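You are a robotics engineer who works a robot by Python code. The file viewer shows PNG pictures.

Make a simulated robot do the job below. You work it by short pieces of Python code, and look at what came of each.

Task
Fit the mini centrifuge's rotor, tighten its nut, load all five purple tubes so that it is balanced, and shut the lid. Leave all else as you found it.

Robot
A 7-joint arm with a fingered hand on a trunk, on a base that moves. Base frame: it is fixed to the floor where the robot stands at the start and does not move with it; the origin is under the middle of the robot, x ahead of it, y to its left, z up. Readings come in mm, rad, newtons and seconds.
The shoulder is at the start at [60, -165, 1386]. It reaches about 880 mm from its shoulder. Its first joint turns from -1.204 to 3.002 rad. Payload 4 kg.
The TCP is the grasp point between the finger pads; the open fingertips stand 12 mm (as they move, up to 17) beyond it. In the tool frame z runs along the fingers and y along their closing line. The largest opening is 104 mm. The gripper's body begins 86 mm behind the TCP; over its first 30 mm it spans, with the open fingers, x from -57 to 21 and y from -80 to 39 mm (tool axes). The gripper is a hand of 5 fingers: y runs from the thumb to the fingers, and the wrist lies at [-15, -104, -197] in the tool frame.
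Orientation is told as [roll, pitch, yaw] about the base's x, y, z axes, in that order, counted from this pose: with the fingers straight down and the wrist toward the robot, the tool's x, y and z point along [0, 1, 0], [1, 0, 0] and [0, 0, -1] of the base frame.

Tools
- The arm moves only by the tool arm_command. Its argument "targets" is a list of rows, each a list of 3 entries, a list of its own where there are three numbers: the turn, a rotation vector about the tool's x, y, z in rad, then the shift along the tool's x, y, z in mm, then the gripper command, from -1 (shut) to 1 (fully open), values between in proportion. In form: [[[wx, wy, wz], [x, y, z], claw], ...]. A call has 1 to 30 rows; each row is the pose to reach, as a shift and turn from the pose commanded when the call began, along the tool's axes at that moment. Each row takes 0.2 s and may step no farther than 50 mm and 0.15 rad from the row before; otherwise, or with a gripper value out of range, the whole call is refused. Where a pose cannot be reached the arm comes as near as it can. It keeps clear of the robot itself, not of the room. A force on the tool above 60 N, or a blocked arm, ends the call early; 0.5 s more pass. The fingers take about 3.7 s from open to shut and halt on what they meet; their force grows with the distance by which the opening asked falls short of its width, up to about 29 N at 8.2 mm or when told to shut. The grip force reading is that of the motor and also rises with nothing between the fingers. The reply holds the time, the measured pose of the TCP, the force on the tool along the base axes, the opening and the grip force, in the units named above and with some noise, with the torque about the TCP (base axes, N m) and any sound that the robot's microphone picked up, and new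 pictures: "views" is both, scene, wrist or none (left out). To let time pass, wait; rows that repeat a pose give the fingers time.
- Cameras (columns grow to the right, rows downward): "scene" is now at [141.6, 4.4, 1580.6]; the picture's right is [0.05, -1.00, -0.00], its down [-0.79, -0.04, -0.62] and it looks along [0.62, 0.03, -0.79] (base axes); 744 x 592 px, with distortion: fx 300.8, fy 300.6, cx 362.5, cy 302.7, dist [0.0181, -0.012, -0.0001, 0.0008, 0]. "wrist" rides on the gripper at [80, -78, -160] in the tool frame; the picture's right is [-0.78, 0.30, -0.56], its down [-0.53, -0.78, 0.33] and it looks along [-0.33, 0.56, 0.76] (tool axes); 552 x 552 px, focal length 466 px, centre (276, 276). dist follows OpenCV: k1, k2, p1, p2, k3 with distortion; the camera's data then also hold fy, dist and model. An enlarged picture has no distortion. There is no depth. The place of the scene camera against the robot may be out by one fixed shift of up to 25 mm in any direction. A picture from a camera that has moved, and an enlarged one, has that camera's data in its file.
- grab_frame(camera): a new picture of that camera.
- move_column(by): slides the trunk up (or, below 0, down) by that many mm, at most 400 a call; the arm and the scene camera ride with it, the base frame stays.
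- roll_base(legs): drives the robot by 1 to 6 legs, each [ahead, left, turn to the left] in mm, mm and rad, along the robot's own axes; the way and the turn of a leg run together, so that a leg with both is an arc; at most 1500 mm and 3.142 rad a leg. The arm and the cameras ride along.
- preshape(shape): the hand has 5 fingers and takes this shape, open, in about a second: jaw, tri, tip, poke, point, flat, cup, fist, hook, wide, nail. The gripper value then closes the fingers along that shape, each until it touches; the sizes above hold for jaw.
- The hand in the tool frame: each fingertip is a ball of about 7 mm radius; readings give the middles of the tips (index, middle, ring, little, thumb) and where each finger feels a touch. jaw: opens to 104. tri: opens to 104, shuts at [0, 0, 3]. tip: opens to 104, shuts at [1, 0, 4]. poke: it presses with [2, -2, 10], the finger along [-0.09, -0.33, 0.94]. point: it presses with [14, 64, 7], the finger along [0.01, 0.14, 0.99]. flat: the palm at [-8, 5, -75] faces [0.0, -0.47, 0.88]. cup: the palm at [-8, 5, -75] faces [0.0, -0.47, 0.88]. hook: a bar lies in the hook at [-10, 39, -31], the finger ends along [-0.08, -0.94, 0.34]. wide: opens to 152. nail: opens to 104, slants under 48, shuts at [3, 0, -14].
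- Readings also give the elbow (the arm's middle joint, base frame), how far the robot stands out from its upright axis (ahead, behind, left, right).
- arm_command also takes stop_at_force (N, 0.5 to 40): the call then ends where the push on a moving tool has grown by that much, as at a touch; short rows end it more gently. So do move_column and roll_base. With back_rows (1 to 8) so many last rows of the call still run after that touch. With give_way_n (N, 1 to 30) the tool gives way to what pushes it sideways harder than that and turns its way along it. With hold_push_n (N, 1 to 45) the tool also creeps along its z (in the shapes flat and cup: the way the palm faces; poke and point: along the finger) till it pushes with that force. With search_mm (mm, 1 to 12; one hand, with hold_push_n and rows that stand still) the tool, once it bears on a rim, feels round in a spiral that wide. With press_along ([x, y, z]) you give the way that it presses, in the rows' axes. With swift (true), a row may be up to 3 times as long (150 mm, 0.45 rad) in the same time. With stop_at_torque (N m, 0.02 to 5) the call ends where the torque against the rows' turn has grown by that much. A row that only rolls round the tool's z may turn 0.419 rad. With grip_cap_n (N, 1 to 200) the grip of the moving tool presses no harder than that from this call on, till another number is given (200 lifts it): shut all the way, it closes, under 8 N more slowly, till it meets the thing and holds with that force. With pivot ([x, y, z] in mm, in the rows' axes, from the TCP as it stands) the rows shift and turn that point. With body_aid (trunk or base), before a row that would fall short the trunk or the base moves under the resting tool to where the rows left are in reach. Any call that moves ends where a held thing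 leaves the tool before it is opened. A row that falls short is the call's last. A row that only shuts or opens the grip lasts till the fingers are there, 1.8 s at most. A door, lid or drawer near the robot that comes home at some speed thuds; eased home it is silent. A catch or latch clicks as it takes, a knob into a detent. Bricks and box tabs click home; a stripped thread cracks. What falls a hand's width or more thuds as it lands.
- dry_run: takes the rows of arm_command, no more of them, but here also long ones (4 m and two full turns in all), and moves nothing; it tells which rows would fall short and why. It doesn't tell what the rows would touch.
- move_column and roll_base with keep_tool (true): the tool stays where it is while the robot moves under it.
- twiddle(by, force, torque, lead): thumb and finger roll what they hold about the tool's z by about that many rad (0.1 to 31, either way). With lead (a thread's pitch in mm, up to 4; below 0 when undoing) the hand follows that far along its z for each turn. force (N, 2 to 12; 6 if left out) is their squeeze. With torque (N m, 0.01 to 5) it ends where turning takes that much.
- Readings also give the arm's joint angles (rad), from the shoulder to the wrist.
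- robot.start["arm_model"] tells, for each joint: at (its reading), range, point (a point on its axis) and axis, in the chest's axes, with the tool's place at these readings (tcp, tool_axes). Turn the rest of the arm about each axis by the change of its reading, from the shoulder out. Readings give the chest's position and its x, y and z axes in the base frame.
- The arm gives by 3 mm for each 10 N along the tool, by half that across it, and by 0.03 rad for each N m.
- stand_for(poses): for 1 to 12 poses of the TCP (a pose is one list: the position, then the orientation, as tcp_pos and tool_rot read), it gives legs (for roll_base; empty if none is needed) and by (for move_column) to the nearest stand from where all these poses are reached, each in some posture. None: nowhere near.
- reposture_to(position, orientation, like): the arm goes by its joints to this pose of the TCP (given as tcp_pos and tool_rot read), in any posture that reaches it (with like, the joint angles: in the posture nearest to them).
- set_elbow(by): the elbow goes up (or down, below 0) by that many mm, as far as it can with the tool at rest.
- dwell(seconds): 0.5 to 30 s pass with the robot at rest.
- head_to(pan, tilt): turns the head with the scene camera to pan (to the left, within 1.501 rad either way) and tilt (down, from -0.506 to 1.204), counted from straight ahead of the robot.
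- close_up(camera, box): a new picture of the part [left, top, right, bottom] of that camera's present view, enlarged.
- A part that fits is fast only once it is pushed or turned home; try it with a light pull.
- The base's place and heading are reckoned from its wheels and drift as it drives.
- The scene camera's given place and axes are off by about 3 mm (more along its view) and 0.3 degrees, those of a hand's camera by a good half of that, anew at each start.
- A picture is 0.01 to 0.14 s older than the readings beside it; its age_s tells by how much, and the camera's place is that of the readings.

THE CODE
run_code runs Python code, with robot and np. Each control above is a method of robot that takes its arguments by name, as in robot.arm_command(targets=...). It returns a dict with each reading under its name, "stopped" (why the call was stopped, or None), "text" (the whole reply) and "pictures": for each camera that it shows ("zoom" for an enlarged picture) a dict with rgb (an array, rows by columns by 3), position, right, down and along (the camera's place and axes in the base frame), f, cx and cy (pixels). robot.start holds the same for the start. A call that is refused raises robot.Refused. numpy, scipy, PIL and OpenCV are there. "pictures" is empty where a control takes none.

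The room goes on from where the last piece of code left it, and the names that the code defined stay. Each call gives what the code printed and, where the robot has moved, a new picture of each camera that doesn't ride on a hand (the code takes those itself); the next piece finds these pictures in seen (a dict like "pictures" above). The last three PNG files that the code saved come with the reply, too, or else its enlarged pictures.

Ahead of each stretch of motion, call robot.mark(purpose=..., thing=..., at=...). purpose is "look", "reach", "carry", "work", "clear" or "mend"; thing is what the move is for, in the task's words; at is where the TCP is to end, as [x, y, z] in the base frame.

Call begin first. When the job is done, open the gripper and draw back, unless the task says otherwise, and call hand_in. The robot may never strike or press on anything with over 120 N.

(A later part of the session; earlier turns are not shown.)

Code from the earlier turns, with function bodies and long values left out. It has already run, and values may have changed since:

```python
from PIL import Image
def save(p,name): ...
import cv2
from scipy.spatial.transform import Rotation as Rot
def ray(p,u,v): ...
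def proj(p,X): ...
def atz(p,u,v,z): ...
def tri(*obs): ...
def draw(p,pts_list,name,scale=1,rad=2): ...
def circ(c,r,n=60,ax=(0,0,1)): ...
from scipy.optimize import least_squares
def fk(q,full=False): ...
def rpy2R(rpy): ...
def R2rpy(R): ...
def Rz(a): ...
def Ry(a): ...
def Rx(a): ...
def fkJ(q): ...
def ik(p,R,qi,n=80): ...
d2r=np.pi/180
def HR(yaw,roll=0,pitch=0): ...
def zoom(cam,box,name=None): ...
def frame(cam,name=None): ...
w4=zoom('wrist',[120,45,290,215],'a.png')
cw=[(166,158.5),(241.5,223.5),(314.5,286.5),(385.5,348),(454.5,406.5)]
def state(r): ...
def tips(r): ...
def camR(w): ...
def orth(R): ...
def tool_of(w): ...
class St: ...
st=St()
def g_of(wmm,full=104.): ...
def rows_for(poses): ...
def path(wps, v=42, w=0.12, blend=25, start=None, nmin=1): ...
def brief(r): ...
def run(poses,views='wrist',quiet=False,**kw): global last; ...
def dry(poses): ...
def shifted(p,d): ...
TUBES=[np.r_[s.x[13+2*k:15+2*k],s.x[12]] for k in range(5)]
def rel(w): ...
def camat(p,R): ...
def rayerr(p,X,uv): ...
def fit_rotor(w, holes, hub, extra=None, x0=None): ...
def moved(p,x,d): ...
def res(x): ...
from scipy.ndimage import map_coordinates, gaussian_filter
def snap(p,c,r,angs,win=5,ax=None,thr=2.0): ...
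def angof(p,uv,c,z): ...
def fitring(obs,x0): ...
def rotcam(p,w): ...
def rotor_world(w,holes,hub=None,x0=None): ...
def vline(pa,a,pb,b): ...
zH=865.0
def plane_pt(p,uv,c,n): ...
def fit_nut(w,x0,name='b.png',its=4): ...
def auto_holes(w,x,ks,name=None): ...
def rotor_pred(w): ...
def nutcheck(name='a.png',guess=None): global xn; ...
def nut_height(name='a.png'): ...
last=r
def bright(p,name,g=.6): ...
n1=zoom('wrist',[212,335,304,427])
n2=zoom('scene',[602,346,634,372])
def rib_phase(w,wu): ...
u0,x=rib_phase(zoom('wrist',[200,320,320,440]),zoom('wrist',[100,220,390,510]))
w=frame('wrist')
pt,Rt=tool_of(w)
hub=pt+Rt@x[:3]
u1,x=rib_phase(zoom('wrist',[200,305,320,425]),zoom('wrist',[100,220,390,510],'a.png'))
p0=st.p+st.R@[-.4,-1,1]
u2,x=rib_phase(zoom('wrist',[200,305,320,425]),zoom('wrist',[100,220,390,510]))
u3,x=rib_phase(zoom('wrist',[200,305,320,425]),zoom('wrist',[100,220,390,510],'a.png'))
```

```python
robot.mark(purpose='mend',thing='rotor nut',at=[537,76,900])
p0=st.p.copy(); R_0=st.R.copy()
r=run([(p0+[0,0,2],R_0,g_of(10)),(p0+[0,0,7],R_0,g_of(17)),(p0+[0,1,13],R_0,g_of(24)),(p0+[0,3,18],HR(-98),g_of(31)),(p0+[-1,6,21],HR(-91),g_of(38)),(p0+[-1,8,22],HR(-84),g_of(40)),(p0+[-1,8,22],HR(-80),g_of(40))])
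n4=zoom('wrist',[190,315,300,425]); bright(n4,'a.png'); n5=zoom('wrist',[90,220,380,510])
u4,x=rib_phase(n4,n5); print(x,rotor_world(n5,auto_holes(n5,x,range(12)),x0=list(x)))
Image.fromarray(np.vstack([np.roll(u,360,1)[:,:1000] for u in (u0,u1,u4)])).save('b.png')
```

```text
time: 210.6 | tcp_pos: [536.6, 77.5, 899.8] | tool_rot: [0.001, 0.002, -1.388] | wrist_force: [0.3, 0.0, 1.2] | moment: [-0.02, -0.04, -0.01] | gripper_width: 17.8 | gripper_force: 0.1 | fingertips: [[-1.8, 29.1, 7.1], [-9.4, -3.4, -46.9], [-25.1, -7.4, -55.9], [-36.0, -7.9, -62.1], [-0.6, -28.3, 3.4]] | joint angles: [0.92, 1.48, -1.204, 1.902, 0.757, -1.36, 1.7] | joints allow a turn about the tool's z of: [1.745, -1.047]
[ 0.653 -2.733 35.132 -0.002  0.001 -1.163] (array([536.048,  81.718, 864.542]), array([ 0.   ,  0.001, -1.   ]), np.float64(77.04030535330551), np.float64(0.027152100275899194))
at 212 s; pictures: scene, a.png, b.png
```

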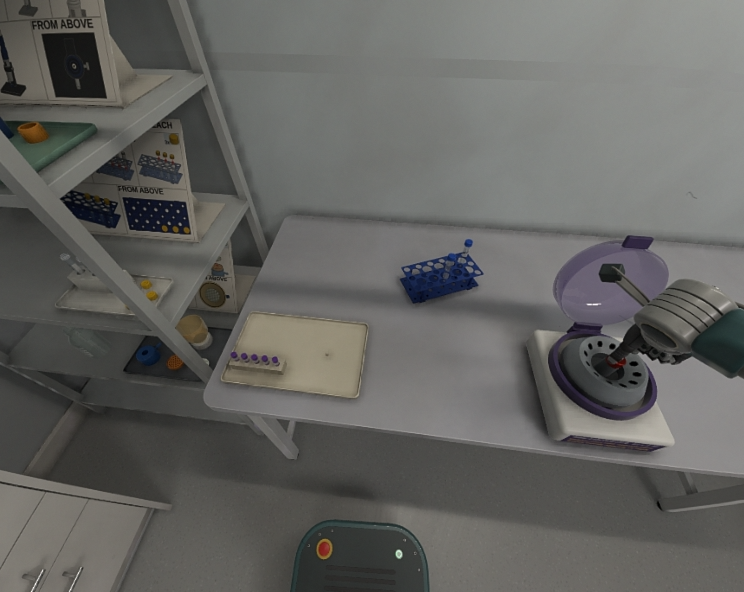

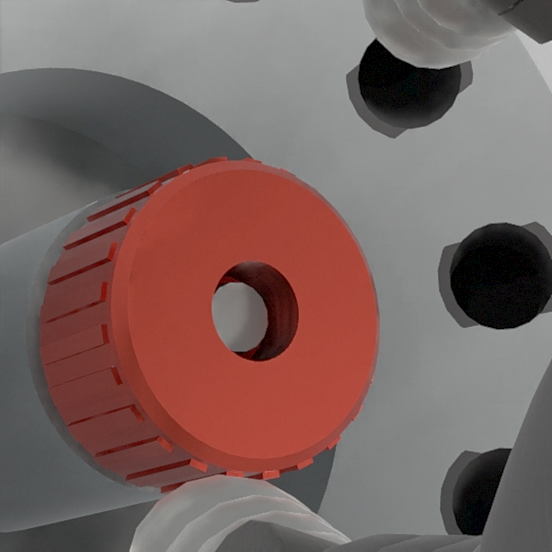

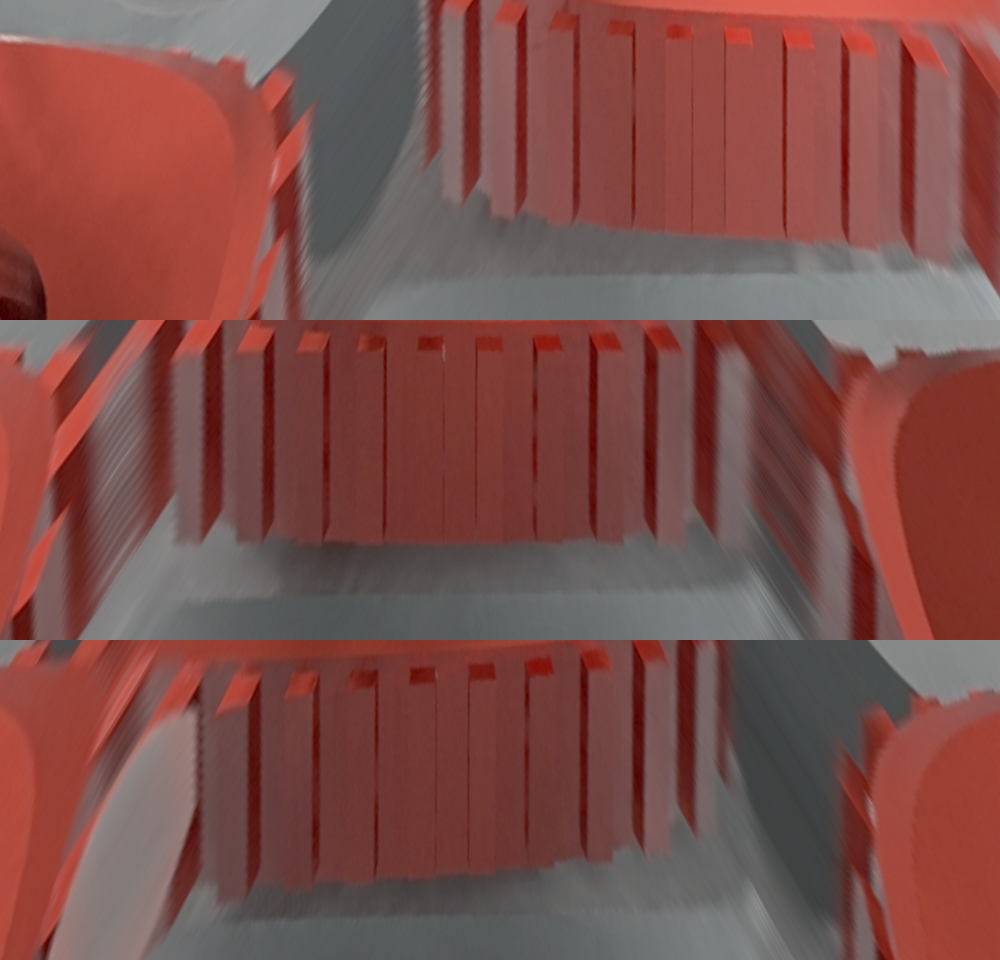

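```python
AXC=np.array([536.0,81.5]); HAZ=77.0*d2r
robot.mark(purpose='work',thing='rotor nut',at=[536,81.5,877])
r=robot.preshape(shape='tri'); brief(r); st.g=1.0
pn=st.p+st.R@(x[:3]-[0,.6,11.5])
r=run([(st.p+[0,1,-1],st.R,g_of(85)),(st.p+[0,2,-3],st.R,g_of(70)),(pn+[0,0,17],st.R,g_of(58)),(pn+[0,0,13],st.R,g_of(50)),(pn+[0,0,9],st.R,g_of(44)),(pn+[0,0,5],st.R,g_of(40)),(pn+[0,0,2],st.R,g_of(38)),(pn,st.R,g_of(36)),(pn,st.R,g_of(33))])
u5,x=rib_phase(zoom('wrist',[200,305,320,425]),zoom('wrist',[100,220,390,510],'a.png')); print(x)
```

```text
time: 212.7 | tcp_pos: [536.6, 77.6, 899.8] | tool_rot: [0.001, 0.002, -1.388] | wrist_force: [-0.6, 0.5, -0.3] | moment: [0.03, -0.01, 0.01] | gripper_width: 100.4 | gripper_force: 0.1 | fingertips: [[6.5, 57.3, 3.0], [-8.5, 52.9, 4.1], [-25.1, -7.4, -55.9], [-36.0, -7.9, -62.1], [-0.6, -59.5, 2.5]] | joint angles: [0.92, 1.48, -1.204, 1.902, 0.757, -1.36, 1.7]
time: 215.0 | tcp_pos: [538.4, 82.9, 876.1] | tool_rot: [0.001, 0.002, -1.388] | wrist_force: [-0.8, -0.2, -0.5] | moment: [-0.02, 0.02, -0.01] | gripper_width: 32.8 | gripper_force: 0.0 | fingertips: [[8.1, 24.0, 3.9], [-9.2, 25.0, 3.2], [-26.0, -7.8, -55.5], [-36.5, -7.9, -61.7], [-0.1, -24.2, 3.4]] | joint angles: [0.881, 1.454, -1.225, 1.883, 0.719, -1.328, 1.74] | joints allow a turn about the tool's z of: [1.745, -1.047]
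[-1.094  0.168 11.87  -0.003 -0.002 -1.163]
at 215 s; pictures: scene, a.png
```

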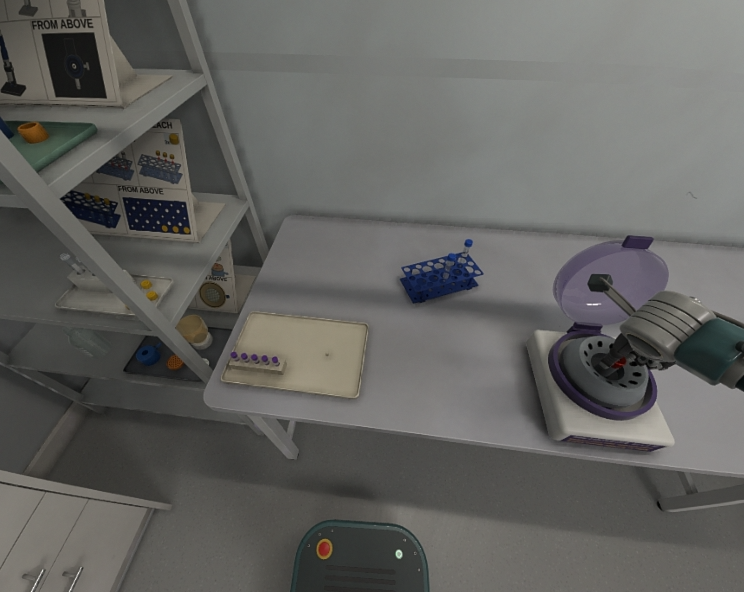

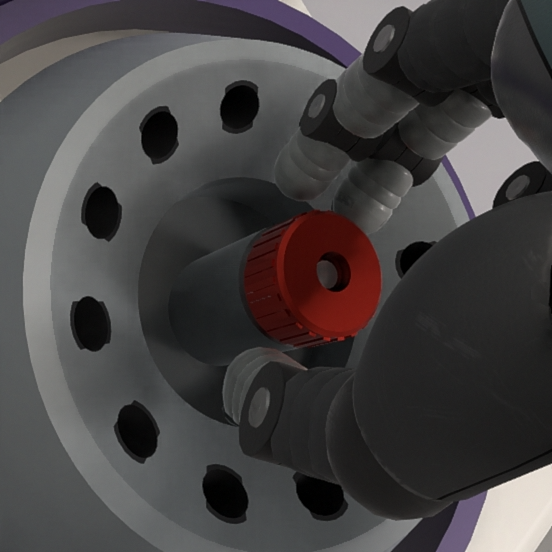

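```python
p0=st.p+st.R@[-1.0,0,0]; yaw0=np.degrees(R2rpy(st.R)[2])
r=run([(p0,st.R,g_of(10)),(p0,st.R,g_of(10)),(p0,st.R,g_of(10))],grip_cap_n=24)
u6,x=rib_phase(zoom('wrist',[200,305,320,425]),zoom('wrist',[100,220,390,510])); print(x)
r=run([(p0,HR(yaw0-1.5*i),st.g) for i in (1,2,3,4,4,4)],stop_at_torque=0.35)
u7,x=rib_phase(zoom('wrist',[200,305,320,425]),zoom('wrist',[100,220,390,510],'a.png')); print(x)
Image.fromarray(np.vstack([np.roll(u,360,1)[:,:900] for u in (u5,u6,u7)])).save('b.png')
```

```text
time: 216.0 | tcp_pos: [535.7, 82.6, 875.7] | tool_rot: [0.001, 0.002, -1.388] | wrist_force: [-0.4, 1.3, -1.5] | mean force: [-0.47, 0.96, -0.02] | moment: [0.01, -0.01, 0.04] | gripper_width: 20.3 | gripper_force: 24.1 | fingertips: [[8.9, 16.6, 2.7], [-9.0, 16.5, 2.7], [-24.8, -7.5, -59.7], [-35.6, -8.6, -65.9], [0.0, -15.1, 2.3]] | touch: [[7.6, 13.4, 2.9], [-6.4, 12.5, 3.7], -, -, [1.8, -11.4, 1.7]] | joint angles: [0.88, 1.457, -1.225, 1.887, 0.717, -1.326, 1.744] | joints allow a turn about the tool's z of: [1.745, -1.047]
[ 0.369  1.023 11.13  -0.003  0.001 -1.162]
time: 217.3 | tcp_pos: [535.7, 82.6, 875.7] | tool_rot: [0.0, 0.005, -1.495] | wrist_force: [2.1, -0.5, -0.7] | mean force: [2.02, 0.27, 0.17] | moment: [0.01, 0.0, 0.1] | gripper_width: 19.2 | gripper_force: 24.4 | fingertips: [[8.6, 15.9, 2.2], [-9.0, 16.5, 2.7], [-25.3, -5.1, -65.9], [-37.3, -5.3, -68.9], [-0.8, -16.2, 2.1]] | touch: [[8.5, 12.5, 2.9], [-5.4, 12.9, 3.6], -, -, [0.3, -11.0, 1.3]] | joint angles: [0.885, 1.428, -1.213, 1.871, 0.731, -1.407, 1.82] | joints allow a turn about the tool's z of: [1.571, -1.047]
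[ 0.338  0.922 11.205 -0.006 -0.001 -1.264]
at 217 s; pictures: scene, a.png, b.png
```

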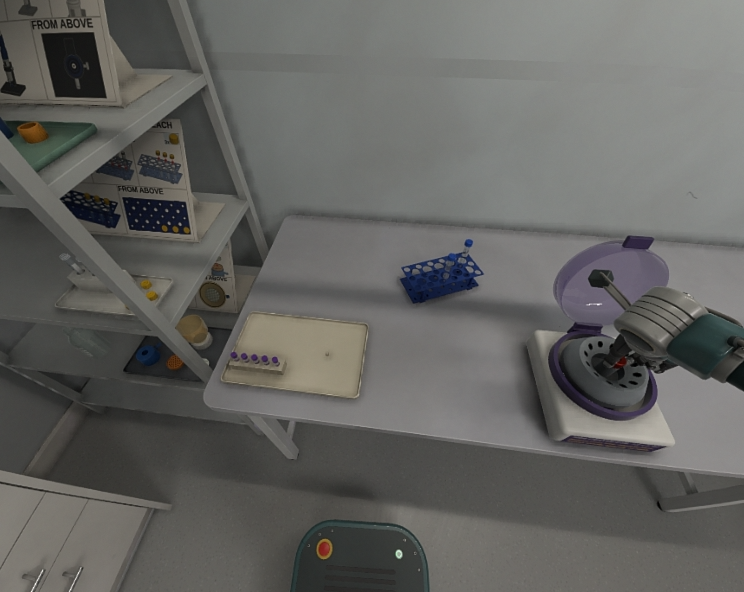

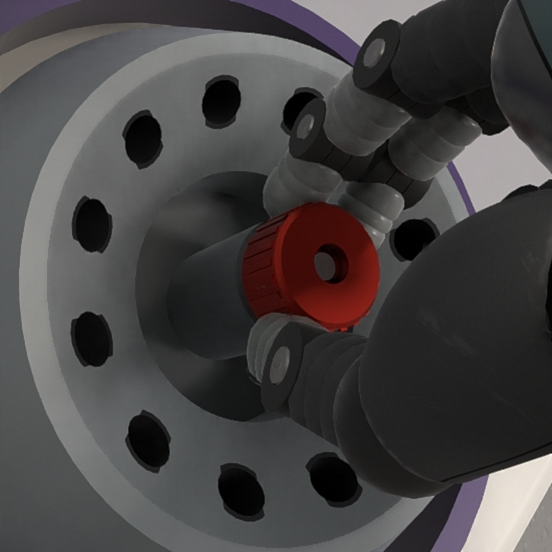

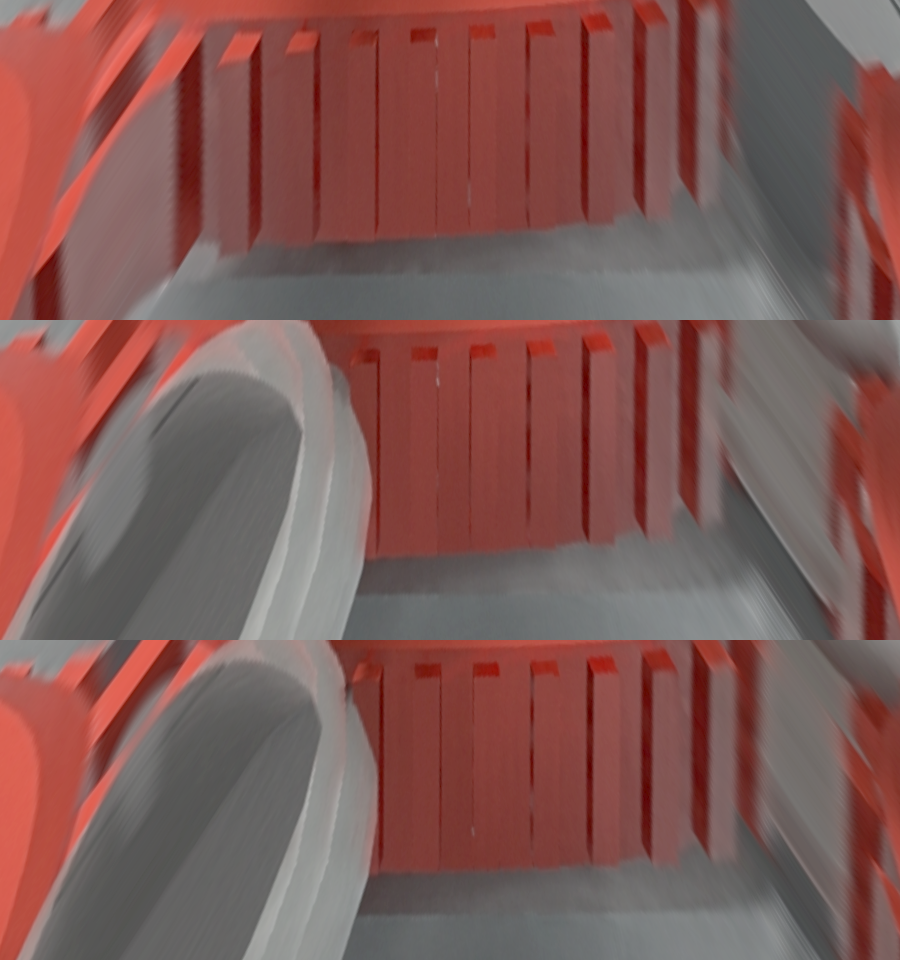

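```python
r=run([(p0,HR(yaw0-6-3*i),st.g) for i in (1,2,3,4)],stop_at_torque=0.28)
u8,x=rib_phase(zoom('wrist',[200,305,320,425]),zoom('wrist',[100,220,390,510])); print(x)
bright(zoom('wrist',[220,310,312,402]),'a.png')
Image.fromarray(np.vstack([np.roll(u,360,1)[:,:900] for u in (u6,u7,u8)])).save('b.png')
```

```text
time: 218.6 | tcp_pos: [538.8, 81.6, 876.2] | tool_rot: [0.0, 0.005, -1.694] | wrist_force: [5.5, 0.0, -0.5] | moment: [-0.02, 0.0, 0.19] | gripper_width: 19.0 | gripper_force: 23.6 | fingertips: [[9.2, 15.1, 3.4], [-8.2, 17.3, 3.3], [-24.5, -4.2, -66.2], [-37.2, -4.3, -70.5], [3.8, -14.6, 2.1]] | touch: [[7.0, 11.1, 3.9], [-7.5, 13.1, 4.3], -, -, [2.1, -10.2, 1.6]] | joint angles: [0.895, 1.363, -1.19, 1.82, 0.759, -1.555, 1.958] | joints allow a turn about the tool's z of: [1.396, -1.222]
[-1.141  0.505 11.091 -0.004 -0.002 -1.463]
at 219 s; pictures: scene, a.png, b.png
```

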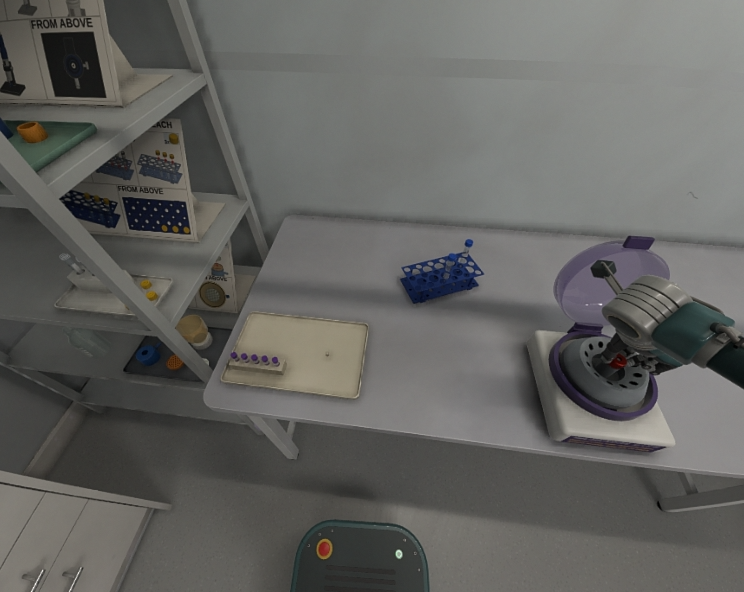

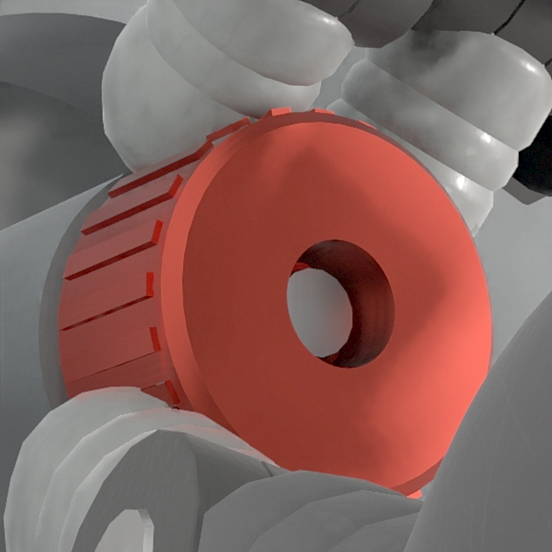

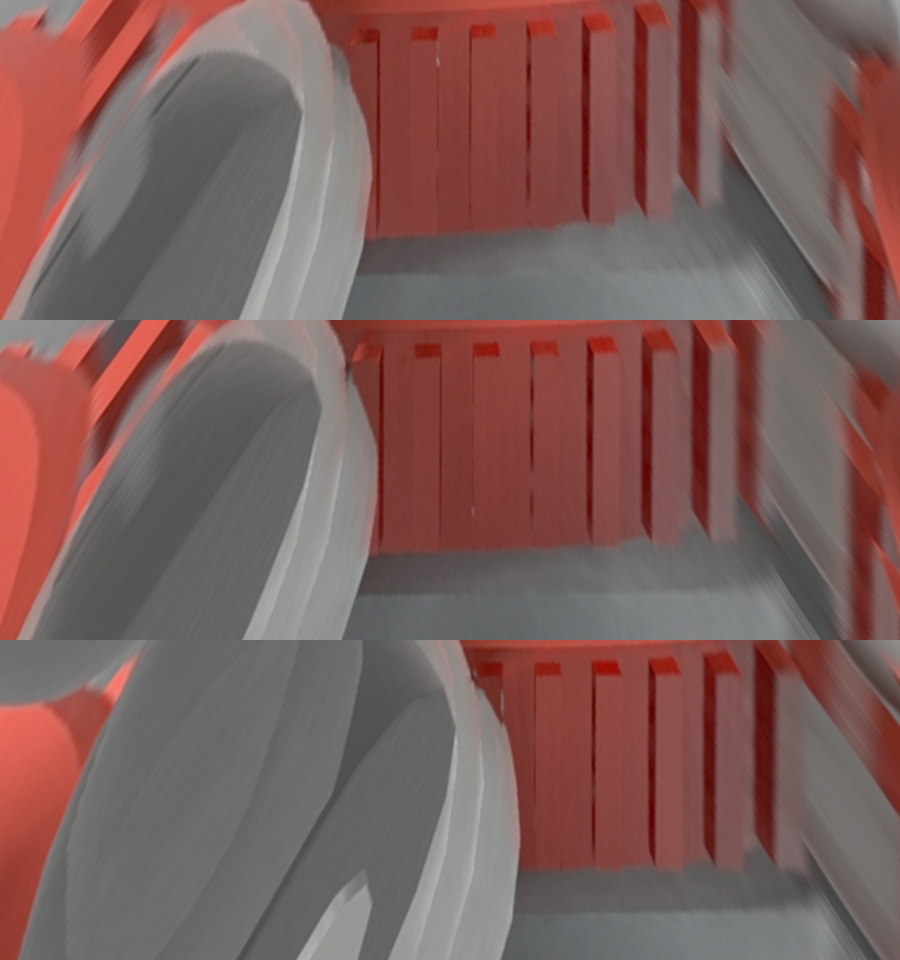

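```python
robot.mark(purpose='clear',thing='rotor nut',at=[540,100,920])
r=run([(p0,HR(yaw0-16),g_of(26)),(p0,HR(yaw0-14),g_of(36)),(p0,HR(yaw0-14),g_of(38))],quiet=True)
r=run(path([(p0+[0,0,26],HR(-88),None),([540,100,920],HR(-76),g_of(55))],v=22))
wv=zoom('wrist',[90,190,410,510],'a.png'); x0=rotor_pred(wv); ah=auto_holes(wv,x0,range(12)); print(list(ah),rotor_world(wv,ah,x0=list(x0)))
def hole(az):
    u=np.array([np.cos(az*d2r),np.sin(az*d2r),0]); return np.r_[AXC,zH-6.95]+45.05*u, .574*u+[0,0,-.819]
def short(P):
    idx=np.unique(np.linspace(0,len(P)-1,min(30,len(P))).round().astype(int))
    return robot.dry_run(targets=rows_for([P[i] for i in idx]))['text'].split('\n')[0]
for az,yw,ro in [(47,-43,17),(47,-55,17),(77,-28,17),(77,-28,5),(77,-13,17),(317,-118,17),(317,-125,30),(227,-43,-35),(227,-43,-20),(197,-70,-35),(197,-70,-20),(47,-43,35)]:
    m,a=hole(az); print(az,yw,ro,short(path([([640,380,925],HR(-30),None),(m-a*60,HR(yw,ro),None),(m-a*15,HR(yw,ro),None)])))
for k,yw,ro in [(4,-15,-18),(3,-15,-18),(2,-15,-18),(2,-10,-10),(1,-15,10),(0,-15,10),(0,-10,0),(0,-5,15)]:
    print(k,yw,ro,short(path([([640,380,925],HR(-30),None),(TUBES[k]+[0,0,60],HR(yw,ro),None),(TUBES[k]-[0,0,3],HR(yw,ro),None)])))
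```

```text
time: 222.5 | tcp_pos: [539.1, 103.1, 921.3] | tool_rot: [-0.003, 0.0, -1.32] | wrist_force: [-0.5, 0.1, 0.4] | moment: [0.0, 0.01, -0.02] | gripper_width: 53.7 | gripper_force: 0.1 | fingertips: [[9.2, 34.3, 3.8], [-9.0, 34.9, 3.7], [-24.9, -7.7, -55.5], [-36.3, -8.1, -61.8], [-0.2, -35.2, 3.4]] | joint angles: [0.913, 1.503, -1.152, 1.995, 0.771, -1.398, 1.669] | joints allow a turn about the tool's z of: [1.745, -4.014]
[0, 1, 3, 4, 7, 11] (array([535.297,  82.981, 865.576]), array([-0.001,  0.001, -1.   ]), np.float64(76.52418330062453), np.float64(0.010132849855166515))
47 -43 17 every row is in reach
47 -55 17 every row is in reach
77 -28 17 every row is in reach
77 -28 5 every row is in reach
77 -13 17 every row is in reach
317 -118 17 every row is in reach
317 -125 30 every row is in reach
227 -43 -35 every row is in reach
227 -43 -20 every row is in reach
197 -70 -35 every row is in reach
197 -70 -20 every row is in reach
47 -43 35 every row is in reach
4 -15 -18 every row is in reach
3 -15 -18 every row is in reach
2 -15 -18 every row is in reach
2 -10 -10 every row is in reach
1 -15 10 every row is in reach
0 -15 10 every row is in reach
0 -10 0 every row is in reach
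0 -5 15 every row is in reach
at 223 s; pictures: scene, a.png
```

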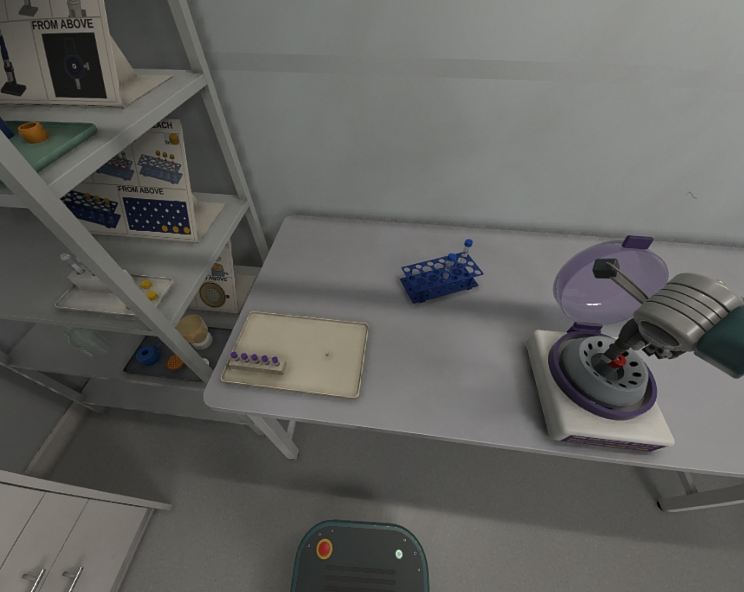

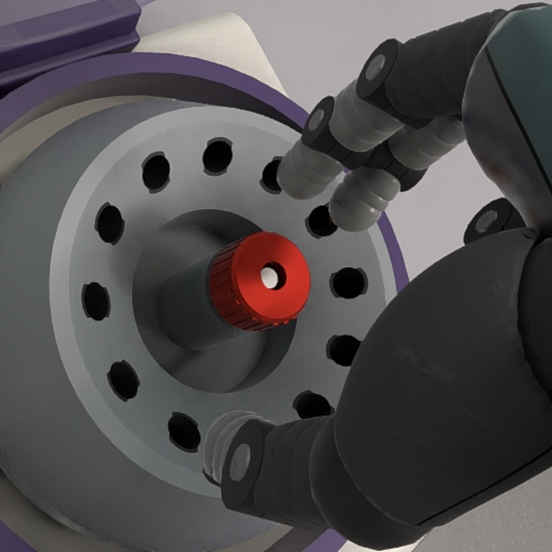

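```python
AXC=np.array([535.8,82.0]); HAZ=76.8*d2r
robot.mark(purpose='reach',thing='purple tube',at=[float(v) for v in TUBES[0]])
r=robot.preshape(shape='tip'); st.g=1.0
r=run(path([([640,400,925],HR(-35),g_of(70)),(TUBES[0]+[0,-5,75],HR(-10),g_of(32)),(TUBES[0]+[2,1,20],HR(-10),g_of(26))],blend=45))
t0=frame('wrist','a.png'); print(st.p,tool_of(t0)[0],R2rpy(tool_of(t0)[1]))
t1=zoom('wrist',[170,290,340,460]); draw(t1,[circ(T,6.5,24) for T in TUBES],'b.png',rad=1)
```

```text
time: 228.9 | tcp_pos: [758.9, 840.3, 823.7] | tool_rot: [0.004, 0.003, -0.17] | wrist_force: [0.0, 1.3, 0.4] | moment: [0.01, -0.01, -0.04] | gripper_width: 25.5 | gripper_force: 0.0 | fingertips: [[-0.4, 20.6, 3.6], [-8.5, -5.0, -47.3], [-24.9, -7.7, -55.5], [-35.8, -8.1, -62.0], [-0.2, -20.5, 2.9]] | joint angles: [1.052, -0.332, -1.607, 1.196, 0.422, -1.449, 1.504] | joints allow a turn about the tool's z of: [0.175, -2.094]
[760.46  834.737 820.432] [757.927 840.342 823.438] [ 0.004  0.005 -0.17 ]
at 229 s; pictures: scene, a.png, b.png
```

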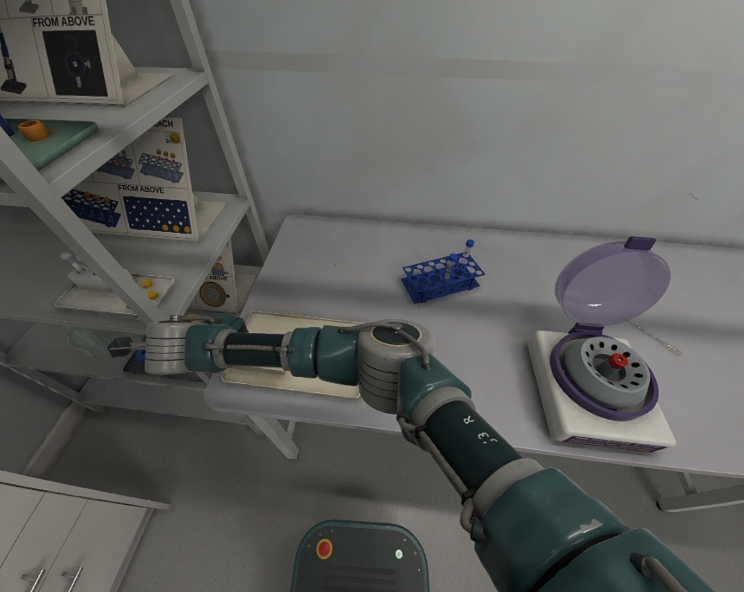

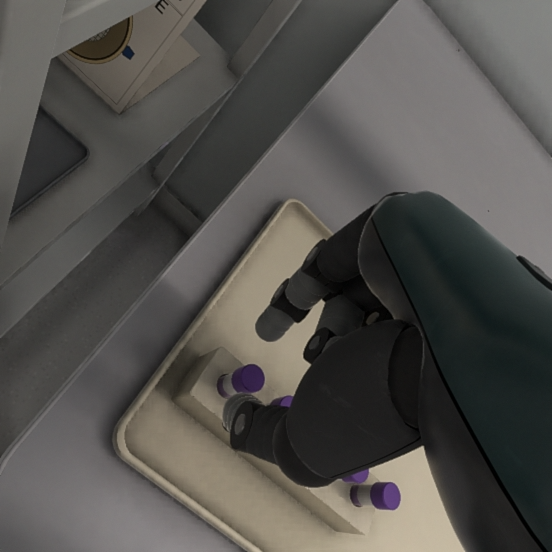

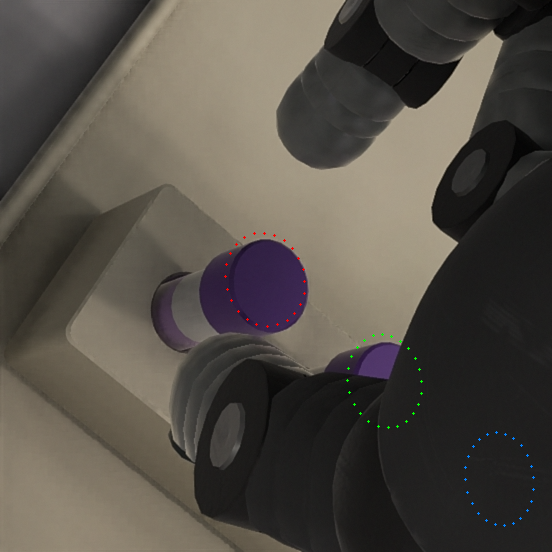

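```python
def purp(p):
    im=gaussian_filter(p['rgb'].astype(float),(.8,.8,0))
    return (im[...,2]-im[...,1])/(im.sum(2)/3+8)
def cap_contour(p,uv,thr=.42):
    m=(purp(p)>thr).astype(np.uint8); m=cv2.morphologyEx(m,cv2.MORPH_OPEN,np.ones((3,3)))
    cs,_=cv2.findContours(m,cv2.RETR_EXTERNAL,cv2.CHAIN_APPROX_NONE); cs=[c for c in cs if len(c)>40]
    c=max(cs,key=lambda c:cv2.pointPolygonTest(c,(float(uv[0]),float(uv[1])),True))
    return c[::2,0].astype(float)
def hull_dist(P2,pts):
    h=P2[cv2.convexHull(P2.astype(np.float32),returnPoints=False)[:,0]]; e=np.roll(h,-1,0)-h
    n=np.c_[e[:,1],-e[:,0]]; n/=np.linalg.norm(n,axis=1)[:,None]+1e-12; n*=np.sign(((h-h.mean(0))*n).sum(1))[:,None]
    return (pts@n.T-(h*n).sum(1)).max(1)
def cap_pts(top,a,r=6.5,h=10):
    return np.vstack([circ(top,r-.5,48,a),circ(top+.5*a,r,48,a),circ(top+h*a,r,48,a)])
DOWN=np.array([0,0,-1.])
def zoom_at(cam,X,half,name=None):
    f=frame(cam); u,v=proj(f,X)[0]; H,W=f['rgb'].shape[:2]; hv=half*H/W
    u=np.clip(u,half,W-half); v=np.clip(v,hv,H-hv)
    return zoom(cam,[u-half,v-hv,u+half,v+hv],name)
ta=zoom_at('wrist',TUBES[0]-[0,0,8],46,'a.png'); tb=zoom_at('wrist',TUBES[4]-[0,0,8],46,'b.png')
ca=cap_contour(ta,proj(ta,TUBES[0])[0]); cb=cap_contour(tb,proj(tb,TUBES[4])[0])
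def res(x):
    A=np.r_[x[:2],x[4]];B=np.r_[x[2:4],x[4]]
    return np.r_[hull_dist(proj(ta,cap_pts(A,DOWN,x[5],x[6])),ca)+.5,hull_dist(proj(tb,cap_pts(B,DOWN,x[5],x[6])),cb)+.5,(np.linalg.norm(A-B)-96)*30]
s6=least_squares(res,[*TUBES[0][:2],*TUBES[4][:2],800.4,6.5,10],loss='soft_l1'); print(s6.x,np.std(s6.fun))
print(tri((ta,*proj(ta,np.r_[s6.x[:2],s6.x[4]])[0]),(w4,*cw[0])),tri((tb,*proj(tb,s6.x[2:5])[0]),(w4,*cw[4])))
```

```text
[757.428 833.489 724.432 743.338 802.529   5.876   9.939] 10.125616698125365
(array([757.382, 833.664, 801.983]), [0.4, 0.4]) (array([724.098, 744.57 , 803.128]), [0.5, 0.5])
at 229 s; pictures: a.png, b.png
```

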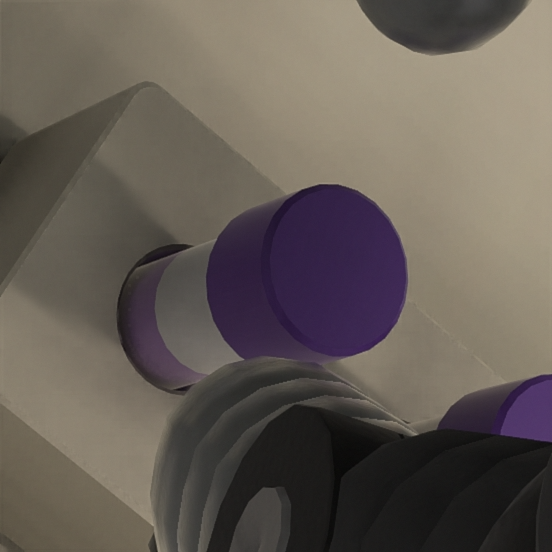

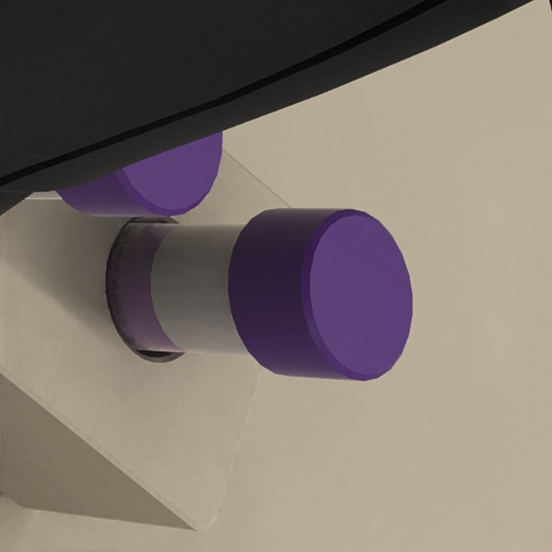

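```python
for p,pts in ((ta,[(340,270),(235,290),(180,310),(145,330),(450,200),(250,390),(340,440)]),(tb,[(360,290),(265,290),(190,290),(135,290),(450,200)])):
    P_=purp(p); print([(p['rgb'][v,u].tolist(),round(P_[v,u],2)) for u,v in pts])
ca=cap_contour(ta,(340,270),.3); cb=cap_contour(tb,(360,290),.3)
def drawc(p,c,P,name):
    q=dict(p); q['rgb']=p['rgb'].copy()
    for u,v in c: q['rgb'][int(v),int(u)]=(0,255,0)
    draw(q,P,name,rad=1)
s6=least_squares(res,[*TUBES[0][:2],*TUBES[4][:2],800.4,6.5,10],loss='soft_l1'); print(s6.x,np.std(s6.fun),np.median(np.abs(s6.fun)))
x=s6.x; drawc(ta,ca,[cap_pts(np.r_[x[:2],x[4]],DOWN,x[5],x[6])],'a.png'); drawc(tb,cb,[cap_pts(x[2:5],DOWN,x[5],x[6])],'b.png')
```

```text
[([55, 36, 75], np.float64(0.62)), ([48, 32, 61], np.float64(0.53)), ([91, 88, 83], np.float64(-0.05)), ([72, 56, 75], np.float64(0.25)), ([155, 143, 124], np.float64(-0.13)), ([46, 46, 43], np.float64(-0.05)), ([15, 15, 14], np.float64(-0.04))]
[([91, 62, 119], np.float64(0.57)), ([46, 31, 57], np.float64(0.49)), ([84, 79, 74], np.float64(-0.05)), ([59, 45, 58], np.float64(0.21)), ([184, 173, 152], np.float64(-0.12))]
[757.392 833.596 724.467 743.419 802.495   6.048   9.862] 5.554699741402347 1.5115020239351225
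at 229 s; pictures: a.png, b.png
```

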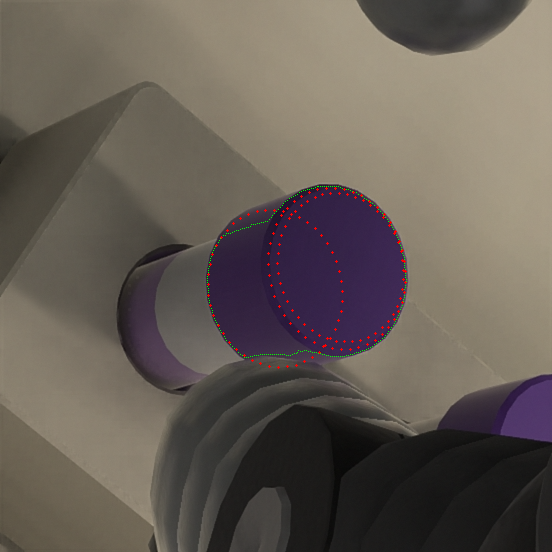

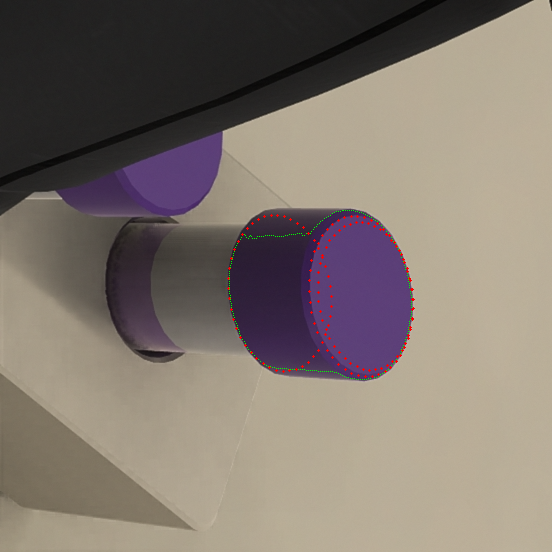

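```python
ca=cap_contour(ta,(340,270),.07); cb=cap_contour(tb,(360,290),.07)
s6=least_squares(res,s6.x,loss='cauchy'); print(s6.x,np.median(np.abs(s6.fun)))
x=s6.x; CAPR,CAPH=x[5],x[6]
TUBES=[np.r_[x[:2]+(x[2:4]-x[:2])*k/4,x[4]] for k in range(5)]
def sync(w=None):
    w=w or frame('wrist'); pt,Rt=tool_of(w); st.p=pt.copy(); st.R=Rt.copy(); return pt,Rt
pt,Rt=sync(ta)
PINCH=np.array([0,-.4,3.3])
def grasp_tcp(T,R): return T+[0,0,-4.3]-R@PINCH
pg=grasp_tcp(TUBES[0],st.R); print(pg,pt)
r=run(path([(pg+[0,0,13],None,None),(pg,None,g_of(22))],v=7,blend=5))
def fit_standing(k,name='a.png',z=None):
    w=zoom_at('wrist',TUBES[k]-[0,0,8],46); c=cap_contour(w,proj(w,TUBES[k])[0],.07); z=TUBES[k][2] if z is None else z
    f=lambda x:hull_dist(proj(w,cap_pts(np.r_[x,z],DOWN,CAPR,CAPH)),c)+.5
    s=least_squares(f,TUBES[k][:2],loss='soft_l1'); s=least_squares(f,s.x,loss='cauchy')
    T=np.r_[s.x,z]; pt,Rt=tool_of(w); drawc(w,c,[cap_pts(T,DOWN,CAPR,CAPH),pt+np.array(last['fingertips'])[[0,4]]@Rt.T],name)
    print('cap top',T,'mid in tool',Rt.T@(T-[0,0,4.3]-pt),np.median(np.abs(s.fun))); return T,pt,Rt
T,pt,Rt=fit_standing(0)
```

```text
[757.382 833.469 724.551 743.258 802.016   6.404   9.295] 0.3603190040665538
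[757.789 833.387 801.014] [757.927 840.342 823.438]
time: 230.6 | tcp_pos: [757.4, 831.4, 800.7] | tool_rot: [0.004, 0.005, -0.17] | wrist_force: [-0.3, -0.3, 0.0] | moment: [-0.05, 0.02, -0.02] | gripper_width: 22.6 | gripper_force: 0.1 | fingertips: [[-0.3, 19.2, 3.4], [-8.5, -5.0, -47.3], [-24.9, -7.7, -55.5], [-35.8, -8.1, -62.0], [-0.2, -19.0, 2.7]] | joint angles: [1.018, -0.311, -1.63, 1.183, 0.393, -1.412, 1.513] | joints allow a turn about the tool's z of: [0.175, -2.094]
cap top [758.242 833.839 802.016] mid in tool [1.503 0.839 3.047] 0.5045031550518218
at 231 s; pictures: scene, a.png
```

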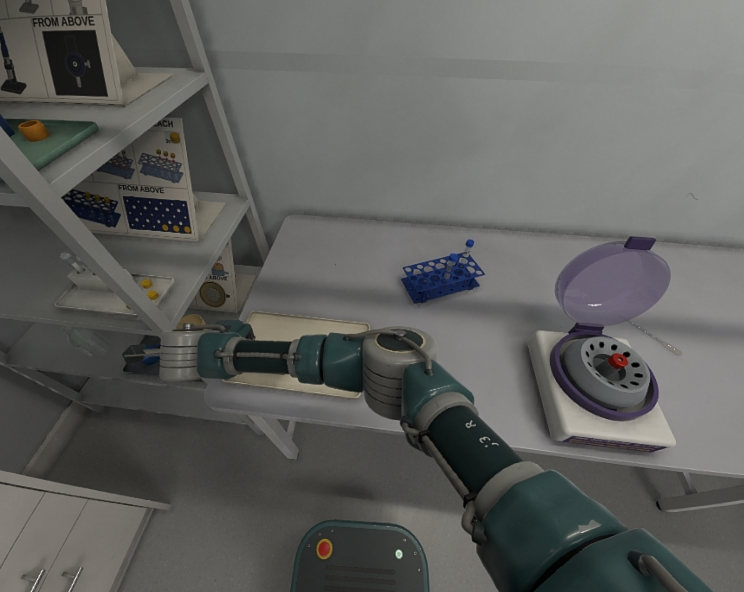

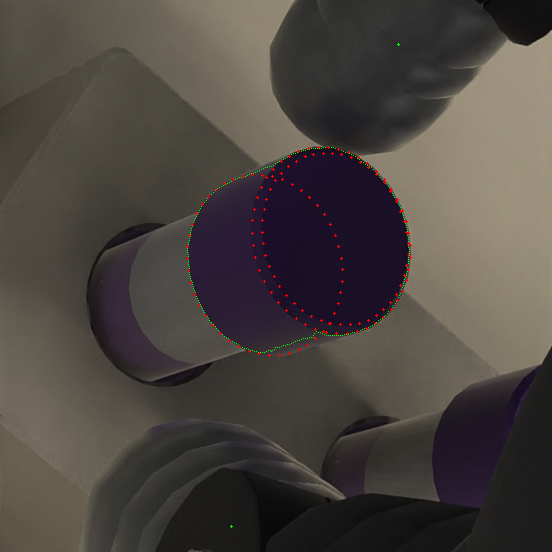

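```python
pg=st.p+st.R@[1.5,1.0,0]
r=run([(pg,st.R,g_of(19)),(pg,st.R,-1),(pg,st.R,-1)],grip_cap_n=8)
T,pt,Rt=fit_standing(0)
```

```text
time: 232.4 | tcp_pos: [758.7, 831.7, 801.5] | tool_rot: [0.004, 0.003, -0.17] | wrist_force: [0.8, 0.4, 0.3] | mean force: [0.39, -0.21, 0.07] | moment: [0.0, 0.0, 0.0] | gripper_width: 10.1 | gripper_force: 8.0 | fingertips: [[1.3, 10.6, 4.0], [-7.7, -3.5, -53.8], [-24.2, -7.2, -62.1], [-36.5, -7.8, -67.3], [1.0, -12.8, 2.2]] | touch: [[0.8, 5.9, 4.4], -, -, -, [1.3, -6.1, 1.7]] | joint angles: [1.019, -0.312, -1.628, 1.176, 0.393, -1.408, 1.51] | joints allow a turn about the tool's z of: [0.175, -2.094]
cap top [757.705 833.407 802.016] mid in tool [ 1.144 -1.937  2.42 ] 1.665997541214864
at 232 s; pictures: scene, a.png
```

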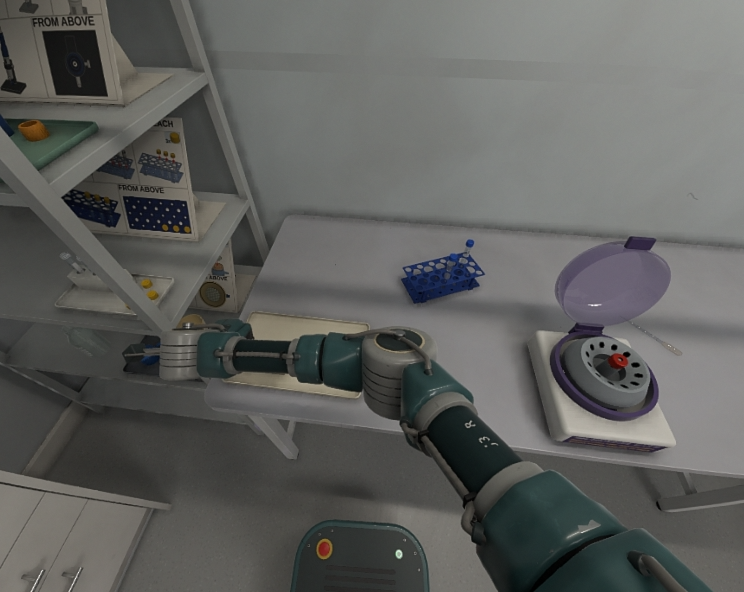

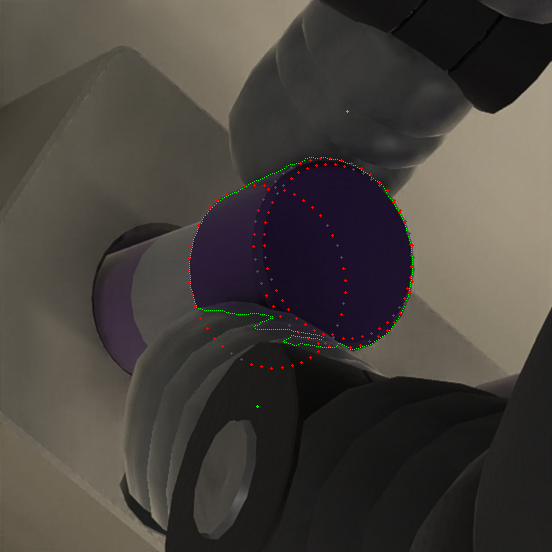

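```python
m,a=hole(226.8)
robot.mark(purpose='carry',thing='purple tube',at=[float(v) for v in m-a*15])
r=run(path([(st.p+[0,0,32],None,None),(st.p+[-2,-8,55],None,None)],v=12,blend=8))
tc=zoom('wrist',[185,315,295,425]); bright(tc,'a.png',.7); print(st.p,tool_of(tc)[0],R2rpy(tool_of(tc)[1]))
```

```text
time: 234.1 | tcp_pos: [755.3, 824.4, 855.3] | tool_rot: [0.004, 0.003, -0.168] | wrist_force: [-0.1, 0.5, 0.7] | moment: [0.0, 0.01, 0.0] | gripper_width: 10.2 | gripper_force: 7.5 | fingertips: [[1.3, 10.6, 4.0], [-8.0, -2.0, -57.8], [-25.0, -4.8, -64.7], [-37.3, -5.4, -71.3], [1.0, -12.8, 2.2]] | touch: [[-0.2, 4.5, 3.9], -, -, -, [1.1, -6.9, 2.7]] | joint angles: [1.082, -0.279, -1.548, 1.314, 0.435, -1.531, 1.48] | joints allow a turn about the tool's z of: [0.349, -2.269]
[757.028 826.696 856.015] [756.127 824.939 855.827] [ 0.006  0.003 -0.169]
at 234 s; pictures: scene, a.png
```

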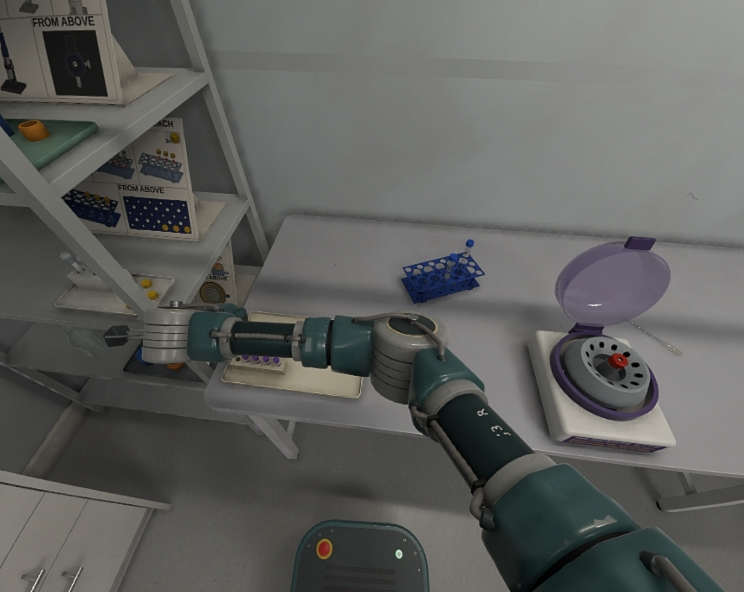

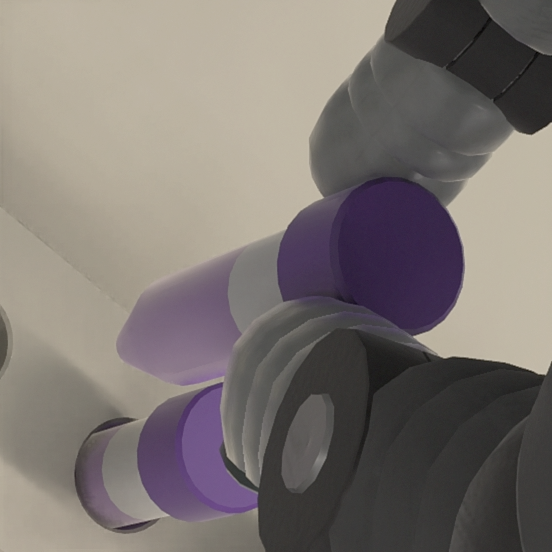

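```python
def tube_ax(x): return Rot.from_rotvec([x[3],x[4],0]).as_matrix()[:,2]
def body_pts(top,a,rb,hc,L,rt=1.6): return np.vstack([circ(top+9*a,rb,36,a),circ(top+hc*a,rb,36,a),circ(top+L*a,rt,16,a)])
bp=np.array([(270,235),(200,263),(150,287),(130,315),(119,338),(117,347),(122,359),(150,375),(180,385),(200,382),(220,377)],float)
wr=rel(tc); x=np.array([1.1,-1.5,-1.9,0,0,5.2,37,48,1.6,5.85])
for it in range(4):
    R=Rot.from_rotvec([x[3],x[4],0]).as_matrix()
    e1=snap(wr,x[:3],x[9],np.arange(-110,20,6),win=4,ax=R,thr=.3); e2=snap(wr,x[:3]+.5*R[:,2],CAPR,np.arange(50,230,6),win=8,ax=R,thr=.5); e3=snap(wr,x[:3]+CAPH*R[:,2],CAPR,np.arange(-45,30,5),win=8,ax=R,thr=.5)
    def res(y):
        n=tube_ax(y); f=lambda o,h,r_:[12*(np.linalg.norm(plane_pt(wr,uv,y[:3]+n*h,n)-y[:3]-n*h)-r_) for uv in o]
        return np.r_[f(e1,0,y[9]),f(e2,.5,CAPR),f(e3,CAPH,CAPR),hull_dist(proj(wr,body_pts(y[:3],n,*y[5:9])),bp),(y[2]+1.7)*5]
    s7=least_squares(res,x,loss='soft_l1'); x=s7.x
print(x,np.median(np.abs(s7.fun)),x[:3]+x[7]*tube_ax(x)); xt=x.copy()
draw(wr,[cap_pts(x[:3],tube_ax(x),CAPR,CAPH),body_pts(x[:3],tube_ax(x),*x[5:9])],'a.png',rad=1)
```

```text
[ 1.172 -2.309 -1.658 -0.019 -0.019  5.177 39.406 49.029  2.395  4.958] 0.582416503526451 [ 0.25  -1.359 47.353]
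at 234 s; pictures: a.png
```

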